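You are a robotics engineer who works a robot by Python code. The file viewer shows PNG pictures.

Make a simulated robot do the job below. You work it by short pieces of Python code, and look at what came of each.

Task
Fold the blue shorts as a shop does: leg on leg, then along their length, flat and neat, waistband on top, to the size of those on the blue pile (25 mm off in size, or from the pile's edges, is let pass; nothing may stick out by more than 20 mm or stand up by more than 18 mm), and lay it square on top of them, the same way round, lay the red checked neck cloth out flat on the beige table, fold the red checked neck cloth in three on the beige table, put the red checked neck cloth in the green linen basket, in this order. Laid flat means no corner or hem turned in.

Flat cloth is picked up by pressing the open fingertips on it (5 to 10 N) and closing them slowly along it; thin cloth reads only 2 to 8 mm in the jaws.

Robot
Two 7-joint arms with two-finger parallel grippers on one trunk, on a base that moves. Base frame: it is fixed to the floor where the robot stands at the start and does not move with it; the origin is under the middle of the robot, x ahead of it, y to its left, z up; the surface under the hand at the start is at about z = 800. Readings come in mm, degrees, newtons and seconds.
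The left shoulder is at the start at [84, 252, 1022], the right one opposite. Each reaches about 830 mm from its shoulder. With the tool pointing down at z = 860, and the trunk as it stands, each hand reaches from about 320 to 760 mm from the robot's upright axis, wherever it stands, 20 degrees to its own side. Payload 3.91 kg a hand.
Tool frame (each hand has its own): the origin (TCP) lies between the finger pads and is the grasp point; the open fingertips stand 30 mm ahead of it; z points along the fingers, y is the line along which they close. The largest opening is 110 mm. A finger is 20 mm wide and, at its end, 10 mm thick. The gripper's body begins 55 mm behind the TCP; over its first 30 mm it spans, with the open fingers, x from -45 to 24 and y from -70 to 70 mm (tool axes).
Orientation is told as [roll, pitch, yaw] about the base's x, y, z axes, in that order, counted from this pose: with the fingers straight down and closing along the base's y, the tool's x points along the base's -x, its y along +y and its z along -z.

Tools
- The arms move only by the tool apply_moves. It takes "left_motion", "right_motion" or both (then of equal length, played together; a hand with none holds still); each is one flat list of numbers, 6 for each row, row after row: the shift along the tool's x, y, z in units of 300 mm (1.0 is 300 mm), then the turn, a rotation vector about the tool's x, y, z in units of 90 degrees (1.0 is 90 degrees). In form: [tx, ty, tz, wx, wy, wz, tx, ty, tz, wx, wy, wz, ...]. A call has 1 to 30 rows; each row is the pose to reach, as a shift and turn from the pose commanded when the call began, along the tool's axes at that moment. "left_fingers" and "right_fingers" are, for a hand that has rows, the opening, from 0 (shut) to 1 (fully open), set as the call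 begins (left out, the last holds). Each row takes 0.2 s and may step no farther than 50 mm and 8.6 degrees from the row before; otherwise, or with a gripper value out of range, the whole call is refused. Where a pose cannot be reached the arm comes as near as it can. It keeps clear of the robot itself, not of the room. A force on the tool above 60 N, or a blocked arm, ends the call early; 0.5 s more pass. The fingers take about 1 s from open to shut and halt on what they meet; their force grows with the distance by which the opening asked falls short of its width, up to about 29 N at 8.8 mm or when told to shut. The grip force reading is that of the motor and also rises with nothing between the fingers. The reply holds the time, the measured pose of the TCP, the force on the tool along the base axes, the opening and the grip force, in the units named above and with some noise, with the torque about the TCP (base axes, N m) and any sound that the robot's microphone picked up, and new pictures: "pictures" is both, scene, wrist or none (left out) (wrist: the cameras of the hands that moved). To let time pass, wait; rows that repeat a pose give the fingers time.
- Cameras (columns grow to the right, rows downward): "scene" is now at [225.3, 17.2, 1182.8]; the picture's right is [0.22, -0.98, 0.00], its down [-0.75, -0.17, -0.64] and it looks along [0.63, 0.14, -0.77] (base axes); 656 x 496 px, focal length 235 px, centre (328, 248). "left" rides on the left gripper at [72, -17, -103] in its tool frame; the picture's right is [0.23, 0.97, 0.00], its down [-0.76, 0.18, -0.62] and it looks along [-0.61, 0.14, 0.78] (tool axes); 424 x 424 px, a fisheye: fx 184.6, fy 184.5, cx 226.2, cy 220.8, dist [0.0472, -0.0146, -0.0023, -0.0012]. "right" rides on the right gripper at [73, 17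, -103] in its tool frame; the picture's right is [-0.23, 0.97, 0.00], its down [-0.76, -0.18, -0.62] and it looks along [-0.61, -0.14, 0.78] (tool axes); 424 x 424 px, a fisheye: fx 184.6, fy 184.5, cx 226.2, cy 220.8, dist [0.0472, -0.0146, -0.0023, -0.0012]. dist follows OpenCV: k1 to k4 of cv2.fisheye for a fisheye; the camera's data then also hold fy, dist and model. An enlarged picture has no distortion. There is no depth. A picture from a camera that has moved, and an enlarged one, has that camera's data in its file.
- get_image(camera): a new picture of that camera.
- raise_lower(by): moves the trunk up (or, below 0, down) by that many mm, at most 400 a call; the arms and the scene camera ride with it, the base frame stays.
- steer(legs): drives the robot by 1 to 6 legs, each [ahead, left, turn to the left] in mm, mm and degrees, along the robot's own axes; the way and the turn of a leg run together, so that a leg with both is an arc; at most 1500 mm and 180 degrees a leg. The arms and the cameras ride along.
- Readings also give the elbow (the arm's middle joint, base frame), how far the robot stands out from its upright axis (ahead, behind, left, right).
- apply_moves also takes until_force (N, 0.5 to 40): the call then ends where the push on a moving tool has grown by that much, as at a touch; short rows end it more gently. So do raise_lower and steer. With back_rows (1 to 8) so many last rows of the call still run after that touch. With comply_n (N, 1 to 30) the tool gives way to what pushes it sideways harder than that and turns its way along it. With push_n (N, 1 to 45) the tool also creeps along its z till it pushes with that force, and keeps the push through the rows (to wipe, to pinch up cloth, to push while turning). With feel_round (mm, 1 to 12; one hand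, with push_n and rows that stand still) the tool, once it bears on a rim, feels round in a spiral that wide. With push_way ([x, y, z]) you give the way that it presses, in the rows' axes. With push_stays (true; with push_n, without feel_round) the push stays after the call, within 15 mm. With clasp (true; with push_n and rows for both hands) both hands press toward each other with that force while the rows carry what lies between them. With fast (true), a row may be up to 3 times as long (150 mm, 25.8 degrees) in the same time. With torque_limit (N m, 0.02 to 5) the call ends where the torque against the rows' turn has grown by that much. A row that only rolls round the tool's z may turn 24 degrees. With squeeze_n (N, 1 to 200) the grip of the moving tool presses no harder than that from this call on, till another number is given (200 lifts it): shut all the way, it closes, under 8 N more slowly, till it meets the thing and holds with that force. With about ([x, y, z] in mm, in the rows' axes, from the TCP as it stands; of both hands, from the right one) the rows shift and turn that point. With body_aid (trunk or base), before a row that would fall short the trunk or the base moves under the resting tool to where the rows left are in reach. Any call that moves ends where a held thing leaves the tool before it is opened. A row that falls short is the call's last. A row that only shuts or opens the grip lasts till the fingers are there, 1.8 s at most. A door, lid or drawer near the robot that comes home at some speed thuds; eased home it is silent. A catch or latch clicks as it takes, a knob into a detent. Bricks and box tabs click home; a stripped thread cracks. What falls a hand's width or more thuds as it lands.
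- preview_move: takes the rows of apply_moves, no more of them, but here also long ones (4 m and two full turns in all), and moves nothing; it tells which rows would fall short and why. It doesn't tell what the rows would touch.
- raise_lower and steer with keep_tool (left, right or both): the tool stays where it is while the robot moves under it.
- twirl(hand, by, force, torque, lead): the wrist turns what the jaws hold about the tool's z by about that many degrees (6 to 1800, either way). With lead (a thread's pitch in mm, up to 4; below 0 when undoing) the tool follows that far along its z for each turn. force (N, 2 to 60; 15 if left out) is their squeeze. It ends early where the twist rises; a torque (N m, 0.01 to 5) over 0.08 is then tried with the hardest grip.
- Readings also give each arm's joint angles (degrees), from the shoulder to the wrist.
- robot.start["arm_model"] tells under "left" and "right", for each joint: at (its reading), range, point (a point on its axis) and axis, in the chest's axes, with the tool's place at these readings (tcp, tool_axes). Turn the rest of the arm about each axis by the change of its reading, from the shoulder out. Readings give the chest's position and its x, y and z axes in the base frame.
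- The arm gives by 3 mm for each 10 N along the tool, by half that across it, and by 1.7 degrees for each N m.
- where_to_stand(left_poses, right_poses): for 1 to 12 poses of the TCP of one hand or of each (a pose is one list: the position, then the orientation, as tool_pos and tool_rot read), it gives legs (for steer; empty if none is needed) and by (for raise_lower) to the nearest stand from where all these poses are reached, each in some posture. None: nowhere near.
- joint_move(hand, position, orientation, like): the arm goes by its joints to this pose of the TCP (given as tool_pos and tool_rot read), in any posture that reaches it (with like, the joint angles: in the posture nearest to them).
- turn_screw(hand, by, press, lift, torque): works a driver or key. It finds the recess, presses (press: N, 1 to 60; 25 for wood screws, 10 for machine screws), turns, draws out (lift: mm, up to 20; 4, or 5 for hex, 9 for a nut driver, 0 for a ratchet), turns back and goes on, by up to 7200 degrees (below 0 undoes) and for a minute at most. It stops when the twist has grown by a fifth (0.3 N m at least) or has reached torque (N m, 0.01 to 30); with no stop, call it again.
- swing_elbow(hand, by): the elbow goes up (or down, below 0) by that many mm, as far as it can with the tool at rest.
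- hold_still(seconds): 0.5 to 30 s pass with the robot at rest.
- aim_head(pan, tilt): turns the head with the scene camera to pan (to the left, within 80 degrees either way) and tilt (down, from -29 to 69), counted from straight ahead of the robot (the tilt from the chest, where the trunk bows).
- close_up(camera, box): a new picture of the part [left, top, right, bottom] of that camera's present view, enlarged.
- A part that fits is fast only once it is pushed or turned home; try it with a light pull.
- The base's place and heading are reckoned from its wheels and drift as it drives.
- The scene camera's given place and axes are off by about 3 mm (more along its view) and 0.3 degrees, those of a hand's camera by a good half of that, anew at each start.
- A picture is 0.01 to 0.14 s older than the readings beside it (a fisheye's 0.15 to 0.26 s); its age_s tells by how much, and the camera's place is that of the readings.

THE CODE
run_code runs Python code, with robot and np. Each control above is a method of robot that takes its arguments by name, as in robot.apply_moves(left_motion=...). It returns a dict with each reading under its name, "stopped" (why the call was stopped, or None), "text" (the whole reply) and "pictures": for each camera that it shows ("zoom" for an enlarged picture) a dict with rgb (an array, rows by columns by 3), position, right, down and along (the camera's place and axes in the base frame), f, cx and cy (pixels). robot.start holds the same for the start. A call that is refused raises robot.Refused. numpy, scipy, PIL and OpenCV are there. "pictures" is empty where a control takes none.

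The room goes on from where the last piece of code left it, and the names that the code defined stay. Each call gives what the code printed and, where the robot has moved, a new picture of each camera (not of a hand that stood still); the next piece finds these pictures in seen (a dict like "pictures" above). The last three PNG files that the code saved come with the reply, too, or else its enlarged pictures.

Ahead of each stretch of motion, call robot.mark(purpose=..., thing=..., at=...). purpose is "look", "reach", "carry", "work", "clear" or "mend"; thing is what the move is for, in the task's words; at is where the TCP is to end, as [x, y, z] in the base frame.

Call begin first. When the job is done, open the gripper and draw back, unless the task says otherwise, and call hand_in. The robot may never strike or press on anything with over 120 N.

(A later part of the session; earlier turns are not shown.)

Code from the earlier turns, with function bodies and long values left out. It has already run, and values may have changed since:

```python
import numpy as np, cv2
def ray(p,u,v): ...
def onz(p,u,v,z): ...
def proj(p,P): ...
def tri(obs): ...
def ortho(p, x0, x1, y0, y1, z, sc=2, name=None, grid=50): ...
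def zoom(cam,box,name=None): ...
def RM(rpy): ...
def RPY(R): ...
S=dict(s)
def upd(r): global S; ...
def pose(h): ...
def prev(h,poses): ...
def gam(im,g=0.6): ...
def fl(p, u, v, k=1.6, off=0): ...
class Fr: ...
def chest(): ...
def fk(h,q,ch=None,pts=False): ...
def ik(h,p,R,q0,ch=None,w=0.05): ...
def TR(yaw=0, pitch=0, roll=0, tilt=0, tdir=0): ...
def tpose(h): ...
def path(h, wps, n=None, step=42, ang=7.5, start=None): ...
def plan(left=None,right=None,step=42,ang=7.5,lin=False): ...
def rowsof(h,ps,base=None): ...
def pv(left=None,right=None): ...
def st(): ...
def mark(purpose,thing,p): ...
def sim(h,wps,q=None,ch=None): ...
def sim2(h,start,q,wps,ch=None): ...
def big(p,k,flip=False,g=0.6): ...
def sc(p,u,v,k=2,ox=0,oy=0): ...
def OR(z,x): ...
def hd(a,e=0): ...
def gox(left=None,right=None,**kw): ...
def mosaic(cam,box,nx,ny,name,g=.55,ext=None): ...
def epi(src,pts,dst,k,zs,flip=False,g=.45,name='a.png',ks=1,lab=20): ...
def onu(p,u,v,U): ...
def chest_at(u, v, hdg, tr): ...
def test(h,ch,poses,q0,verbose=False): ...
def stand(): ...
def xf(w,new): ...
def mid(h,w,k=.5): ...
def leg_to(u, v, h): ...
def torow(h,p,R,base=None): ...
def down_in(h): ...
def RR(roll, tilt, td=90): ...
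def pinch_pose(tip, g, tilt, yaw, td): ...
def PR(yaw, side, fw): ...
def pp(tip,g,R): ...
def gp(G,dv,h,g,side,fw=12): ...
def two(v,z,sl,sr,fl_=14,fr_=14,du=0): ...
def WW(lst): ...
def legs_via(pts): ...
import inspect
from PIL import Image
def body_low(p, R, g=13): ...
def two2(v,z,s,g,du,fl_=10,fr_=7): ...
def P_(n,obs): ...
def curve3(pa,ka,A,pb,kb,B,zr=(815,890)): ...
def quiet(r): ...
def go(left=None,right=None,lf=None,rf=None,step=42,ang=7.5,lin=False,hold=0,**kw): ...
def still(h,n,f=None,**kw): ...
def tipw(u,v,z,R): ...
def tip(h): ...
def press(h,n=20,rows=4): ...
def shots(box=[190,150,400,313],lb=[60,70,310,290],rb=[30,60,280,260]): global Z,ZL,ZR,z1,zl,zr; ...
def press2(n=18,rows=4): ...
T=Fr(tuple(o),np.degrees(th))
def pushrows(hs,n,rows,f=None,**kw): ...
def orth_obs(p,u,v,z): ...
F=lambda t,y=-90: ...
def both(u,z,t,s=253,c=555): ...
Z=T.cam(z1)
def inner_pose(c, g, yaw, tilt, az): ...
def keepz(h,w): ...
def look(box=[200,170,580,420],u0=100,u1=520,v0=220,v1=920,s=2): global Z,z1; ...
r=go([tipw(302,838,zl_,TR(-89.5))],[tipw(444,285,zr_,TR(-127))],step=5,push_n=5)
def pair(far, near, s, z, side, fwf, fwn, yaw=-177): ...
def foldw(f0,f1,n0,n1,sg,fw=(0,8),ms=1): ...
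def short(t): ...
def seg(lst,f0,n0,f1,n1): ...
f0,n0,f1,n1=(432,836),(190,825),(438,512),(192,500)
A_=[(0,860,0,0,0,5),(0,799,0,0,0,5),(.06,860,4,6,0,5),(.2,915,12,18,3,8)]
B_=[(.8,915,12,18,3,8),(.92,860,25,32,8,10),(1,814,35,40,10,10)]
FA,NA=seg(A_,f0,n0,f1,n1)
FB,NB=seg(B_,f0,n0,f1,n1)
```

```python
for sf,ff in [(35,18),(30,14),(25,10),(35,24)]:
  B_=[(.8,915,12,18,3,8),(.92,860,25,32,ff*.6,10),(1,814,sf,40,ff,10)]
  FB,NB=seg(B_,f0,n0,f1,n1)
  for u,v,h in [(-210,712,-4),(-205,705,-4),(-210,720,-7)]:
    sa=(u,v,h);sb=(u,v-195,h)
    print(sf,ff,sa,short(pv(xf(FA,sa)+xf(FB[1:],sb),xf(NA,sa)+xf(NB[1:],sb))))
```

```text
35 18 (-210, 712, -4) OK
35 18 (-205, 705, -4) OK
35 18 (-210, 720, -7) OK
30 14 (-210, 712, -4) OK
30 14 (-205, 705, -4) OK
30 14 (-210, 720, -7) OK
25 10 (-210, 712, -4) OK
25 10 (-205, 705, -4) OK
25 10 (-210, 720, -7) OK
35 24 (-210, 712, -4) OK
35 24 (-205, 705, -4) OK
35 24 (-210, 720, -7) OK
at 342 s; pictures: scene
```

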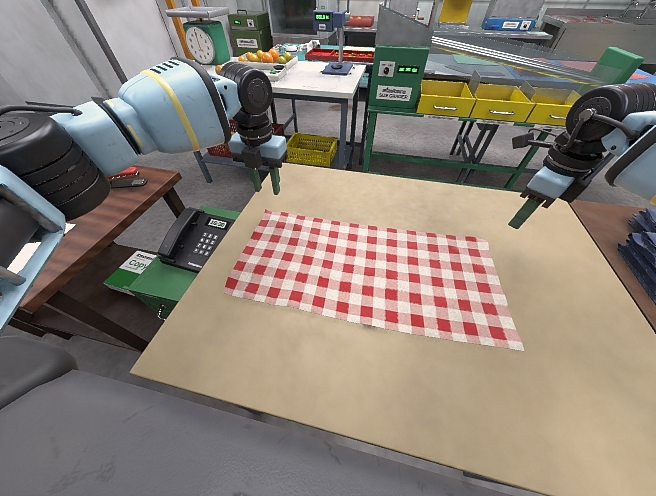

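```python
sa=(-212,715,-5)
FA,NA=seg([(0,868,0,0,3,3)],f0,n0,f1,n1)
Lw=xf(FA,sa);Rw=xf(NA,sa);print(Lw[0][0],Rw[0][0])
mark('reach','red checked neck cloth',[190,825,830])
Rw=[tipw(300,450,900,TR(-150))]+Rw
gox(Lw,Rw,lf=32,rf=32,step=45)
r=upd(robot.steer(legs=[leg_to(*sa)]));quiet(r);st()
look([250,170,656,420])
```

```text
[403.8 731.4 902. ] [163.7 698.6 898. ]
Traceback (most recent call last):
  File "code159", line 6, in <module>
    gox(Lw,Rw,lf=32,rf=32,step=45)
    ~~~^^^^^^^^^^^^^^^^^^^^^^^^^^^
  File "code26", line 3, in gox
    t=pv(left,right)
  File "code11", line 66, in pv
    return robot.preview_move(**kw)['text']
           ~~~~~~~~~~~~~~~~~~^^^^^^
Refused: give rows for one hand, or as many for the one as for the other
at 342 s; pictures: none, as the robot has not moved
```

```python
Lw=[(np.array([420,785,915.]),TR(-177))]+Lw
r=gox(Lw,Rw,lf=32,rf=32,step=45)
if r is not None:
    r=upd(robot.steer(legs=[leg_to(*sa)]));quiet(r);st()
    look([200,150,656,450])
```

```text
left [429.6 835.4 902. ] [   0.3    2.9 -177.3] F [-0.6 -0.6  0. ] gap 31.8 0.1 q [ 122   27  -89   73   88  -90 -126] elb [ 204.9 1056.4 1082.9]
right [185.9 823.2 898. ] [   0.4    3.  -176.5] F [-0.2 -0.4 -0.1] gap 32.5 0.1 q [124 -10 -90  89 -91  90  91] elb [ 168.6  515.6 1091. ]
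t 346.8 robot [-213.3  717.3] -5.1 trunk [-342.0, 172.0] stopped None
at 347 s; pictures: scene, right, left, z1.png, o.png
```

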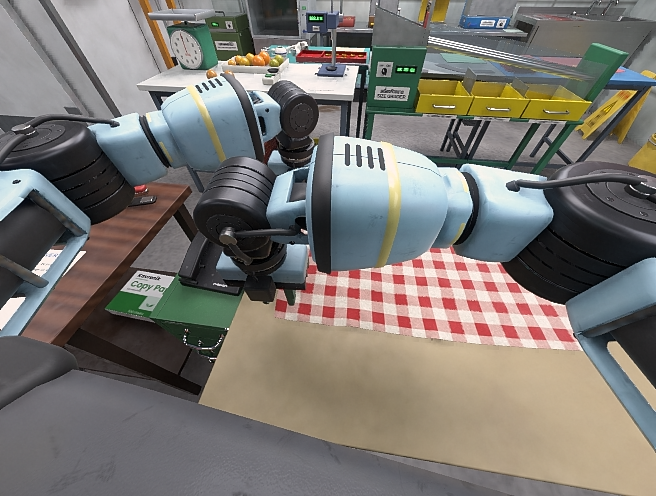

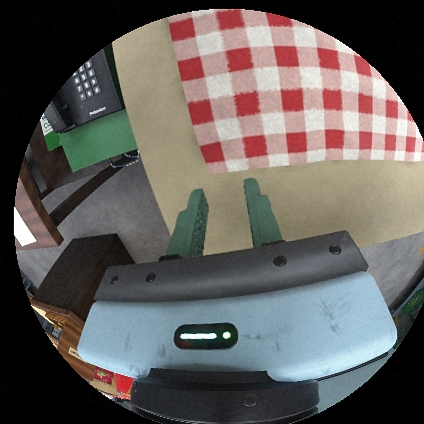

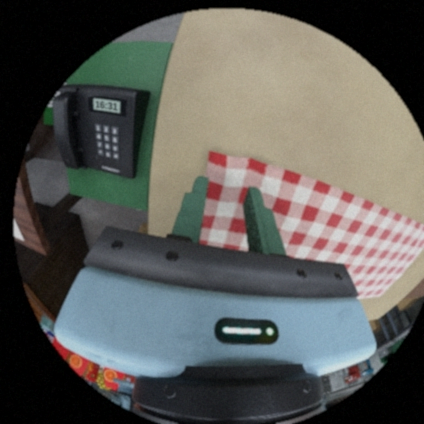

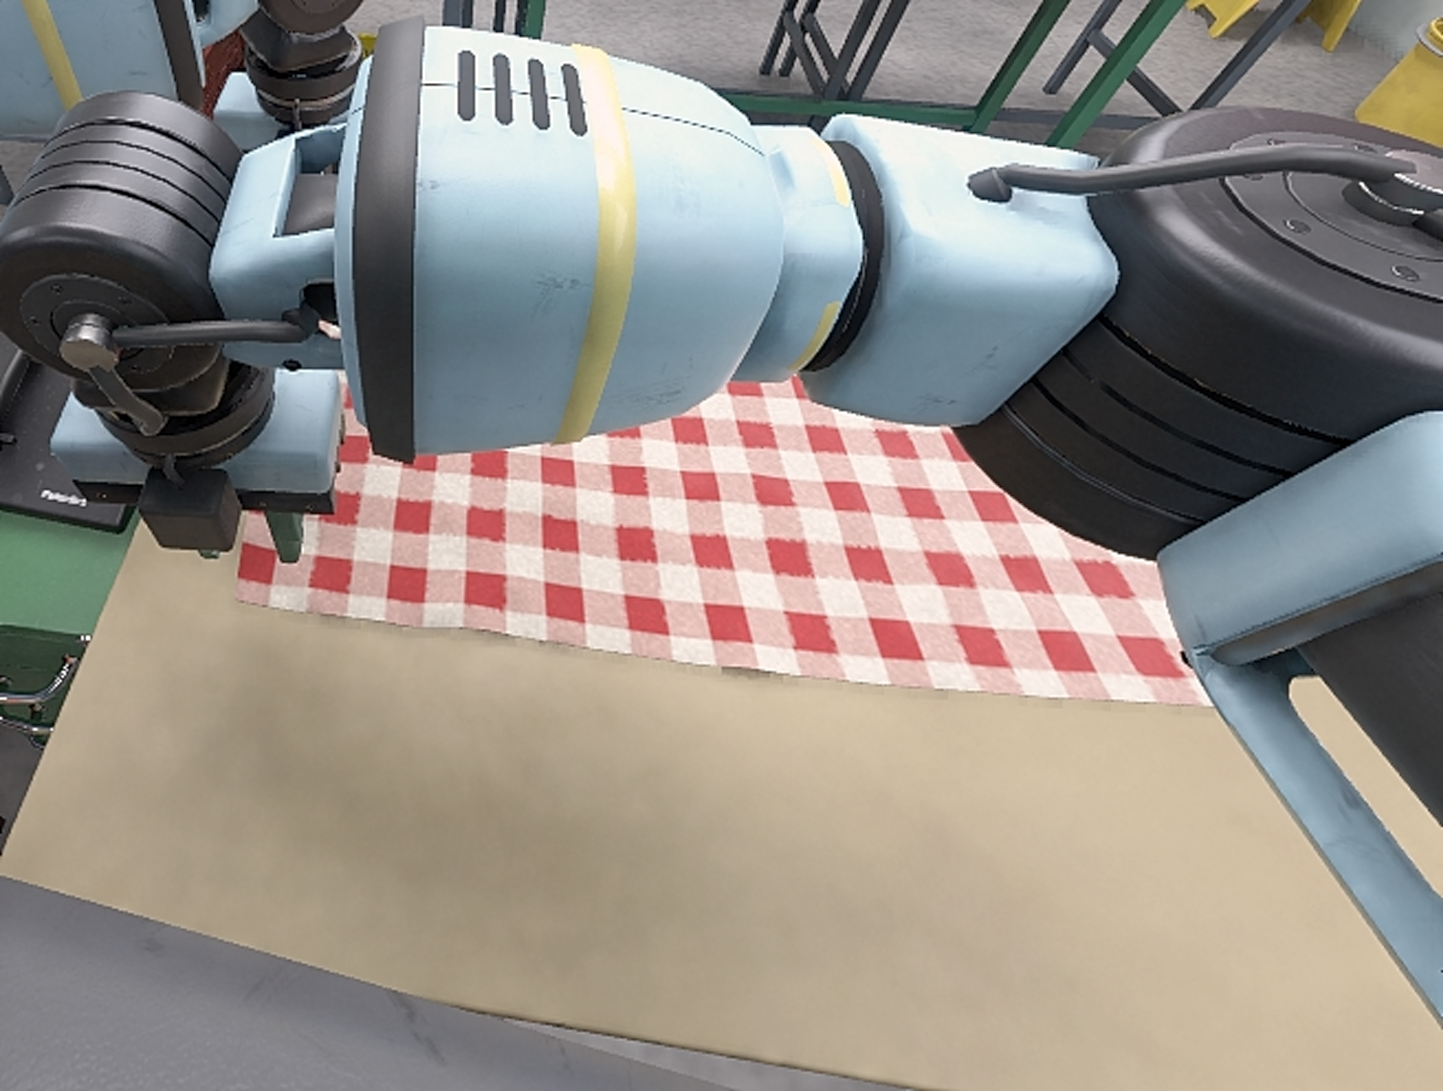

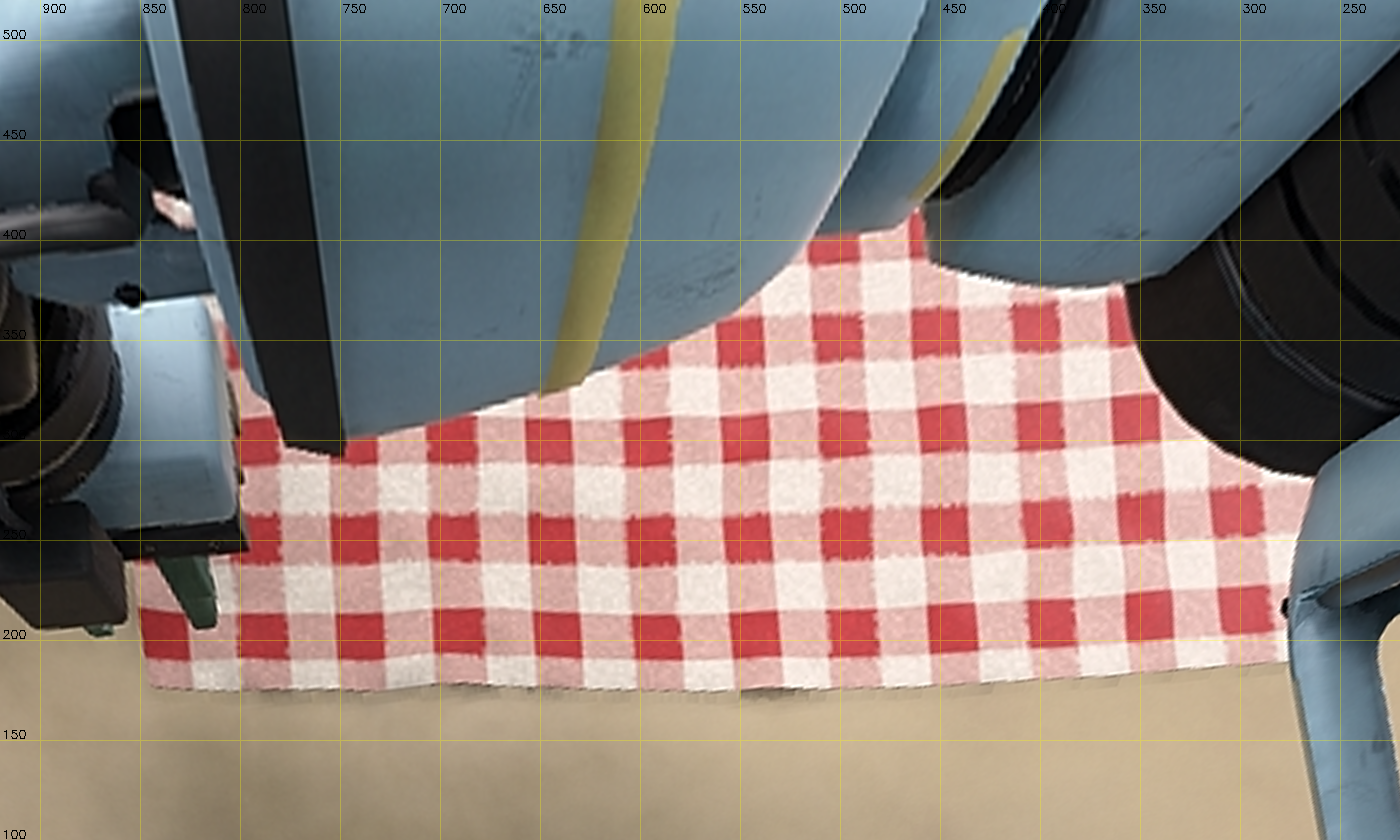

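```python
zl=zoom('left',[160,110,300,250]);zr=zoom('right',[160,90,300,230]);ZL=T.cam(zl);ZR=T.cam(zr)
Image.fromarray(np.hstack([ortho(ZL,360,480,770,890,803,6,None,10),ortho(ZR,140,260,770,890,798,6,None,10)])).save('o.png')
```

```text
at 347 s; pictures: o.png
```

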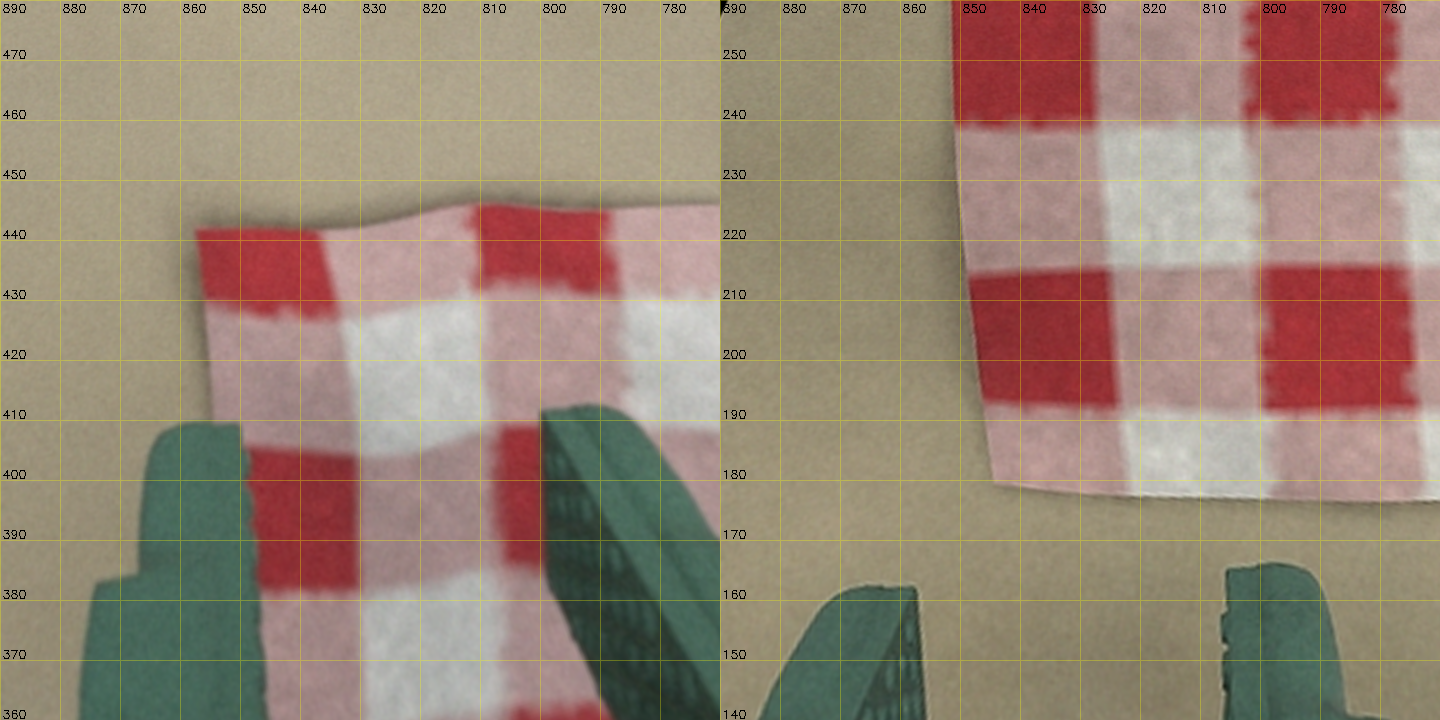

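```python
R0=PR(-177,0,0)
gox([tipw(430,834,830,R0),tipw(430,834,805,R0)],[tipw(191,824,826,R0),tipw(191,824,800,R0)],step=25)
pushrows(['left','right'],8,4)
print(np.array(S['left_ft_torque'])@T.R,np.array(S['right_ft_torque'])@T.R)
def wshot(name='w.png',box=[160,130,300,270],prev=None):
    global zl,zr,ZL,ZR
    zl=zoom('left',box);zr=zoom('right',box);ZL=T.cam(zl);ZR=T.cam(zr)
    a=np.hstack([big(zl,1.5,g=.75),big(zr,1.5,g=.85)])
    Image.fromarray(a if prev is None else np.vstack([prev,a])).save(name);return a
a=wshot()
pushrows(['left','right'],8,5,f=0,squeeze_n=14)
wshot(prev=a);
```

```text
left [440.3 836.8 803.9] [-0.8  0.7  7.8] gap 31.8 0.1
right [191.3 823.  799.7] [ 0.1 -1.2 10.2] gap 31.1 0.2
[ 0.1 -0.   0. ] [ 0. -0.  0.]
left [440.3 836.3 803.8] [-0.2 -1.1  8.8] gap 11.9 12.5
right [191.5 822.5 800. ] [ 0.5 -0.3  5.9] gap 0.0 2.0
at 359 s; pictures: scene, right, left, w.png
```

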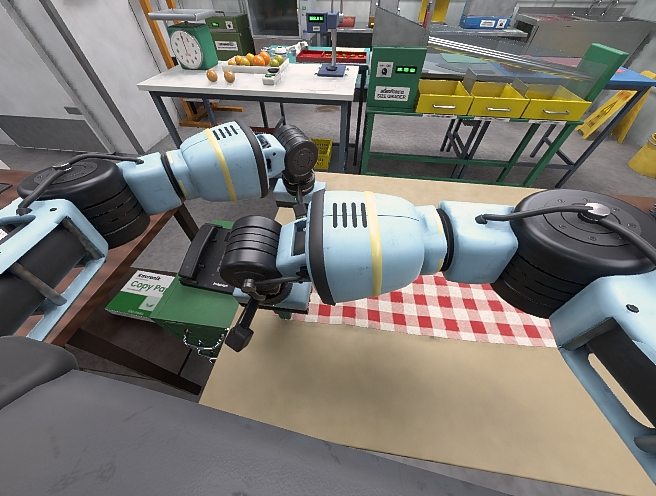

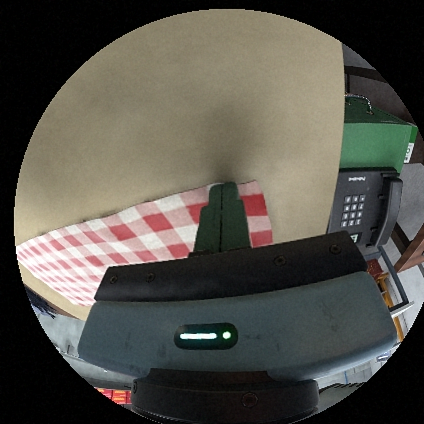

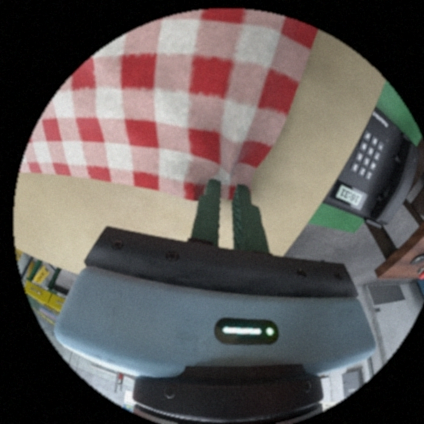

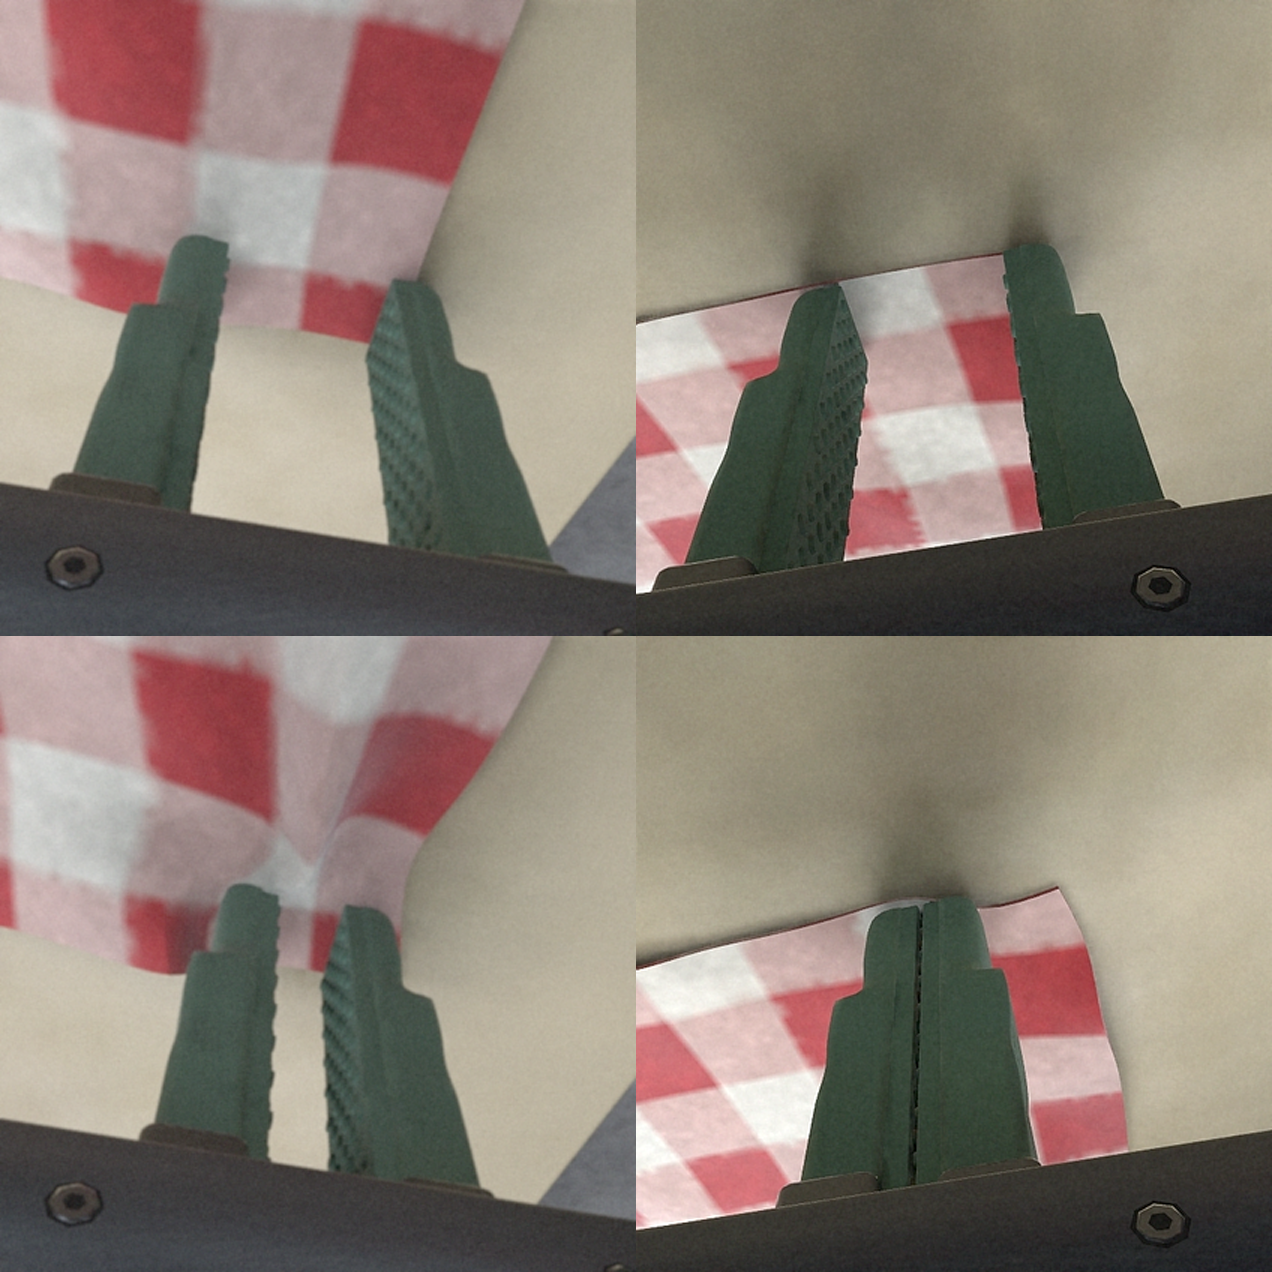

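```python
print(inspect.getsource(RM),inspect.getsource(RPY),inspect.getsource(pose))
R0=np.diag([-1.,1,-1])
st()
zl=zoom('left',[160,110,300,250]);zr=zoom('right',[160,110,320,270]);ZL=T.cam(zl);ZR=T.cam(zr)
Image.fromarray(np.hstack([ortho(ZL,360,480,770,890,803,6,None,10),ortho(ZR,140,260,770,890,799,6,None,10)])).save('o.png')
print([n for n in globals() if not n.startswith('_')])
```

```text
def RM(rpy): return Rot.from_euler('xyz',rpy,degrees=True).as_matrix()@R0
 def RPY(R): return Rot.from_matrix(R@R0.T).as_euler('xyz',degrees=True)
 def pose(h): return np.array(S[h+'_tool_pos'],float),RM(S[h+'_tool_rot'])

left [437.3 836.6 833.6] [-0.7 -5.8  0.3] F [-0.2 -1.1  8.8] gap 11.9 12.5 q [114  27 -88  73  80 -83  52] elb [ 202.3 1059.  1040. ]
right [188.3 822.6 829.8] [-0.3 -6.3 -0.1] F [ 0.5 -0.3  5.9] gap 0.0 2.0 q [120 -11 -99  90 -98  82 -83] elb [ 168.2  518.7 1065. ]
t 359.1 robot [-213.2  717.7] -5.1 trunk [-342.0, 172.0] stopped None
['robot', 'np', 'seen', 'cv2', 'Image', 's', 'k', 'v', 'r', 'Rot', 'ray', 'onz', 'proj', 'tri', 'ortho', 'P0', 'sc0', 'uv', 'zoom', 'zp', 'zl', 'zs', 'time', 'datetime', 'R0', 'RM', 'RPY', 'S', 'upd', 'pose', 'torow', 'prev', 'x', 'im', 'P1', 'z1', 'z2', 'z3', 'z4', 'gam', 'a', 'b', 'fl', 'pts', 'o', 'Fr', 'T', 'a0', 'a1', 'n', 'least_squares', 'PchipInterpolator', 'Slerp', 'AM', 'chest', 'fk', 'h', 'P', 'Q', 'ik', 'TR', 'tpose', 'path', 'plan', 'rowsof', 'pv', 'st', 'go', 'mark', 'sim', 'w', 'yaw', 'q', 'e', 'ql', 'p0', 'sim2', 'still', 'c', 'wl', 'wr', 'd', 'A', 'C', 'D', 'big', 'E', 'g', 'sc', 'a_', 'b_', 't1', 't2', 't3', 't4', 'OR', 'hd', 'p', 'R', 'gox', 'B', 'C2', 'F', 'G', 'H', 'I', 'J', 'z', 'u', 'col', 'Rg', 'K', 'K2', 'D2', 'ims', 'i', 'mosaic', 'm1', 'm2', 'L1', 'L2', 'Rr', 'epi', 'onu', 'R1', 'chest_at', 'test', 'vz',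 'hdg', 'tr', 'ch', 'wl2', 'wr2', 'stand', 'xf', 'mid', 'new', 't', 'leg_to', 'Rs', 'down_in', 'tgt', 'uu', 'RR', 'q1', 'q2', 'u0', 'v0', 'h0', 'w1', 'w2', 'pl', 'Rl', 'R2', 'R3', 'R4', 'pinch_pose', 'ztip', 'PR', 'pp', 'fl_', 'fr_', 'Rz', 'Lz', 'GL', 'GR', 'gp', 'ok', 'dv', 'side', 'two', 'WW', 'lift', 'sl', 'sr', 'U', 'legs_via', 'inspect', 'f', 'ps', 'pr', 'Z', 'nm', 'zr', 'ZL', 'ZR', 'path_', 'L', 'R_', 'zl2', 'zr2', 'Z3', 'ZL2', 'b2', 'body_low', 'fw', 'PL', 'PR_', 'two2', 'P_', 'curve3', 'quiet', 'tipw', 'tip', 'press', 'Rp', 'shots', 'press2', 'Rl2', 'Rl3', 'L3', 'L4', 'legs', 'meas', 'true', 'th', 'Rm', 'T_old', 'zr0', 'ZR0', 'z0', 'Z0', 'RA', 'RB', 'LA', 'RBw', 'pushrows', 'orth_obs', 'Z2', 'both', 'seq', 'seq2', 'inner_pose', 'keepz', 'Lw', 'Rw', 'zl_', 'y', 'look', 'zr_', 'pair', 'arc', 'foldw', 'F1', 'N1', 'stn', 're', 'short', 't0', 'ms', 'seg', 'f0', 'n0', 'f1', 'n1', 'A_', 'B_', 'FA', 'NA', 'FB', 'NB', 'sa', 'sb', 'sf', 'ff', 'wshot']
at 359 s; pictures: o.png
```

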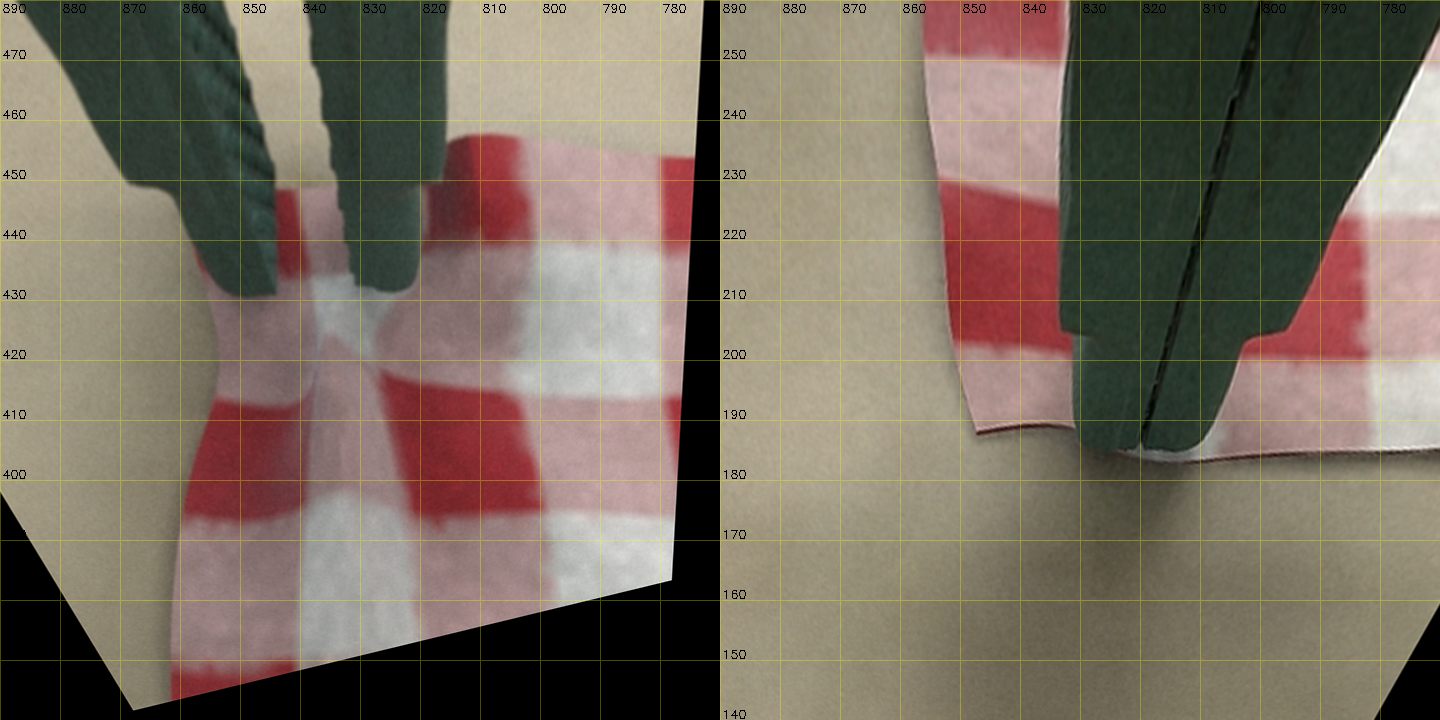

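```python
RV=TR(3)
mark('mend','red checked neck cloth',[199,820,830])
gox([tipw(438,836,816,TR(1,tilt=4,tdir=0)),tipw(422,830,838,RV)],[tipw(192,822,812,TR(1,tilt=4,tdir=0)),tipw(199,820,834,RV)],step=12,squeeze_n=200)
gox([tipw(420,829,830,RV)],[tipw(199,820,826,RV)],lf=46,rf=46,step=4)
zl=zoom('left',[150,100,310,260]);zr=zoom('right',[150,100,310,260]);ZL=T.cam(zl);ZR=T.cam(zr)
Image.fromarray(np.hstack([ortho(ZL,360,480,770,890,803,6,None,10),ortho(ZR,140,260,770,890,798,6,None,10)])).save('o.png');st()
```

```text
['stopped in row 3 (right hand): the held thing left the tool; the commanded pose is now the measured one']
left [420.1 829.6 859.8] [-0.2 -0.1  3.3] F [-0.4 -0.4  0.1] gap 46.5 0.1 q [116  26 -86  73  85 -90  55] elb [ 205.  1052.3 1050.1]
right [199.3 819.9 856.6] [0.1 0.  2.9] F [ 0.   0.  -0.1] gap 46.2 0.1 q [120 -10 -94  86 -91  86 -93] elb [ 170.2  513.3 1070.1]
t 361.4 robot [-213.2  717.7] -5.1 trunk [-342.0, 173.0] stopped None
at 361 s; pictures: scene, right, left, o.png
```

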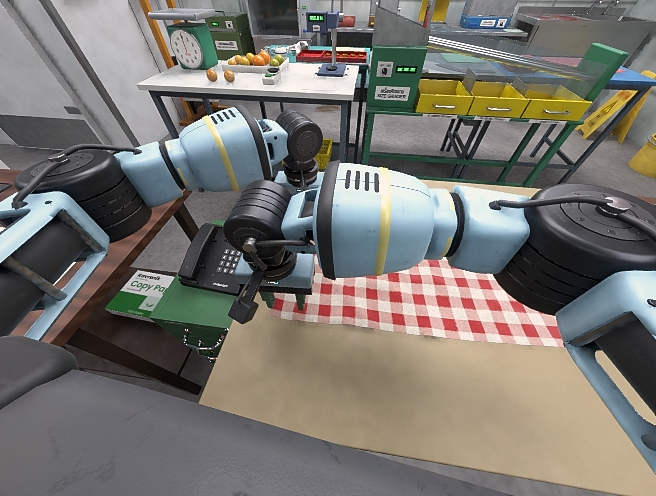

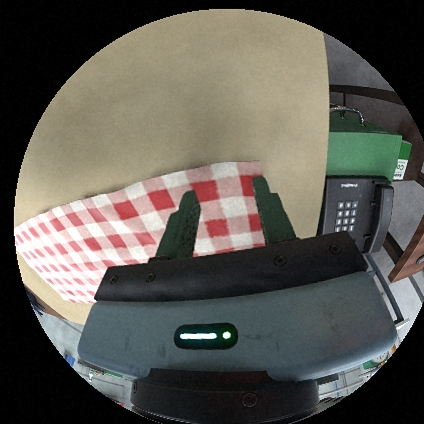

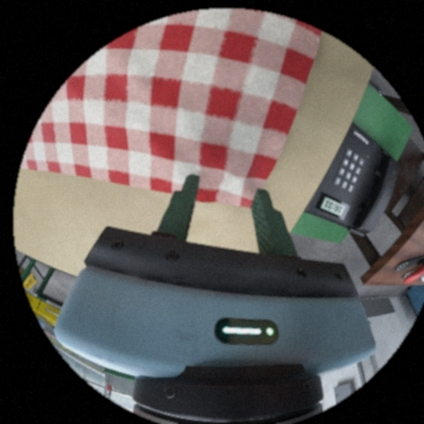

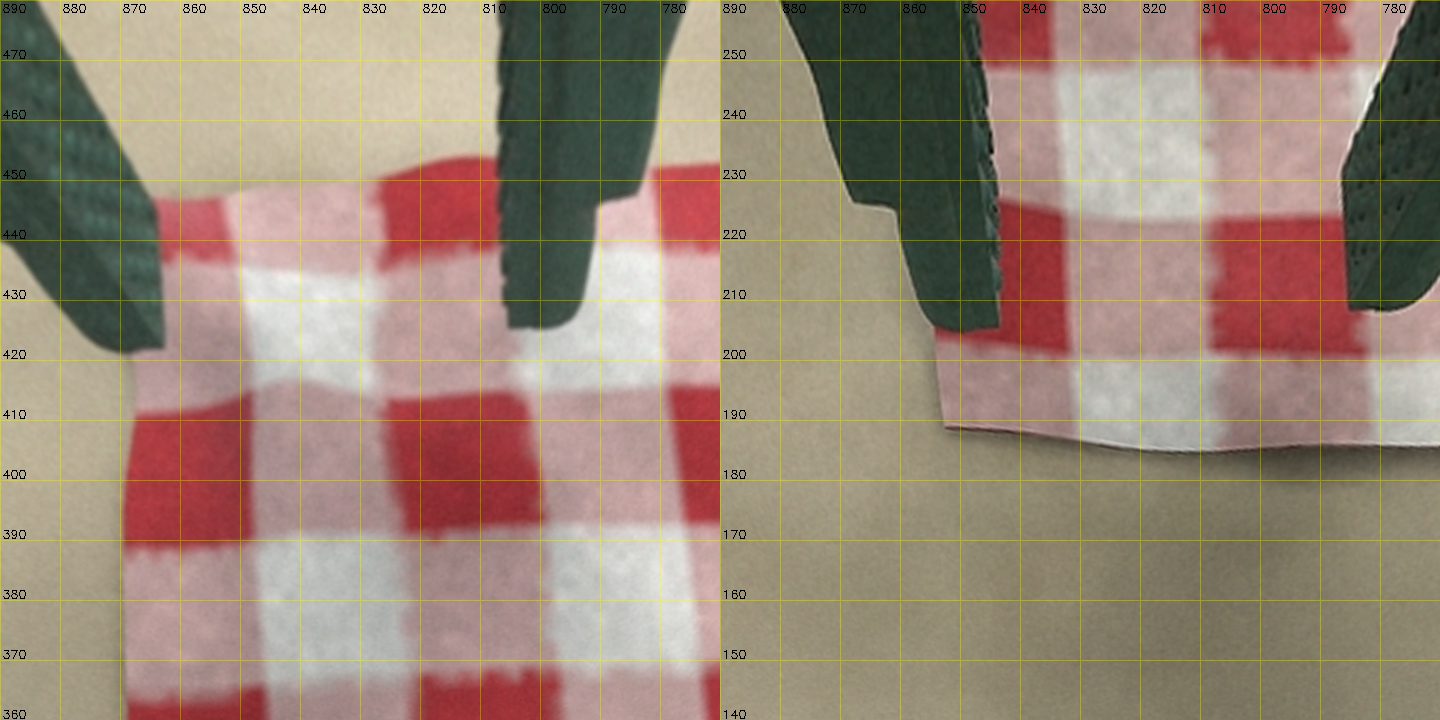

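```python
mark('reach','red checked neck cloth',[201,824,829])
gox([tipw(427,839,816,RV),tipw(427,839,805,RV)],[tipw(201,824,812,RV),tipw(201,824,800,RV)],step=14)
pushrows(['left','right'],8,4)
a=wshot(box=[150,120,310,280])
pushrows(['left','right'],8,5,f=0,squeeze_n=25)
wshot(prev=a,box=[150,120,310,280]);
```

```text
left [426.3 838.6 802.9] [-0.3  1.   8.1] gap 46.2 0.2
right [200.8 824.1 798.7] [ 0.7 -0.7  9.3] gap 46.2 0.0
left [426.3 838.3 802.8] [ 0.4 -0.8  7.1] gap 2.4 28.8
right [200.1 824.4 798.7] [0.4 1.2 9.2] gap 2.4 29.4
at 366 s; pictures: scene, right, left, w.png
```

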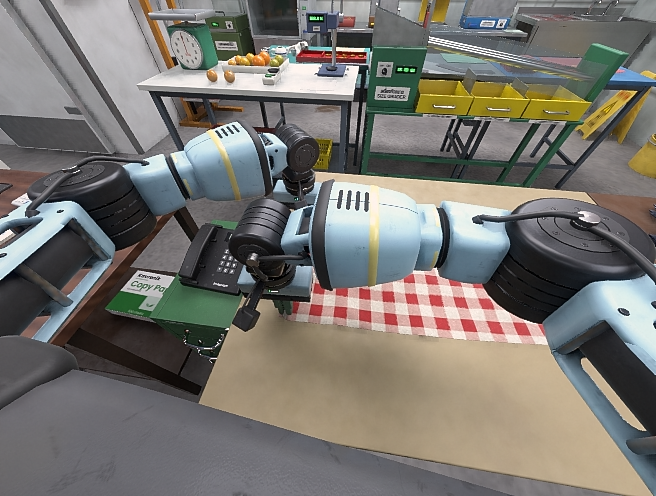

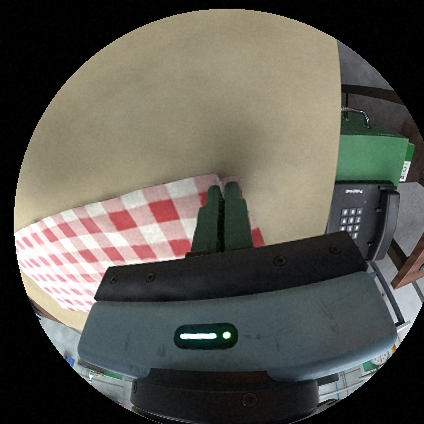

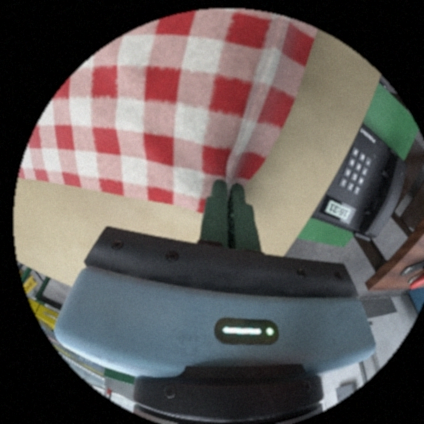

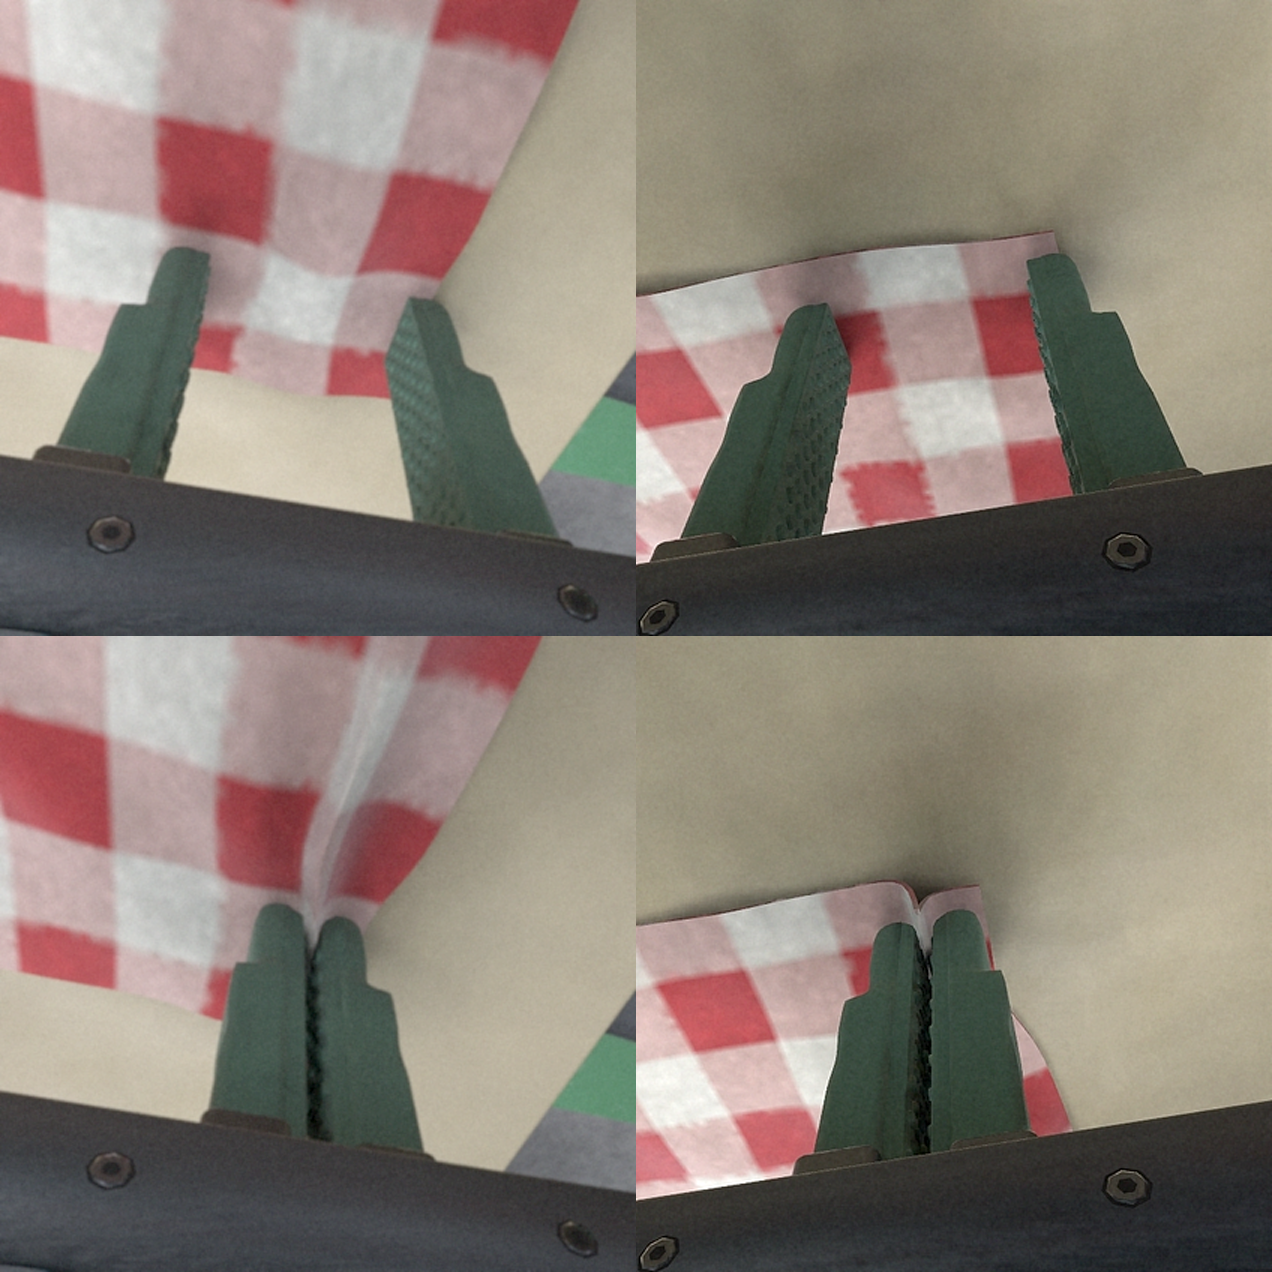

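```python
PL=T.cam(robot.get_image(camera='left')['pictures']['left']);PRc=T.cam(robot.get_image(camera='right')['pictures']['right'])
Image.fromarray(np.hstack([ortho(ZL,360,480,770,890,803,6,None,10),ortho(ZR,140,260,770,890,798,6,None,10)])).save('o2.png')
look([250,200,600,420])
Image.fromarray(np.vstack([ortho(PL,300,480,220,920,803,2,None,50),ortho(Z,140,320,220,920,802,2,None,50)])).save('o.png')
```

```text
at 366 s; pictures: o2.png, z1.png, o.png
```

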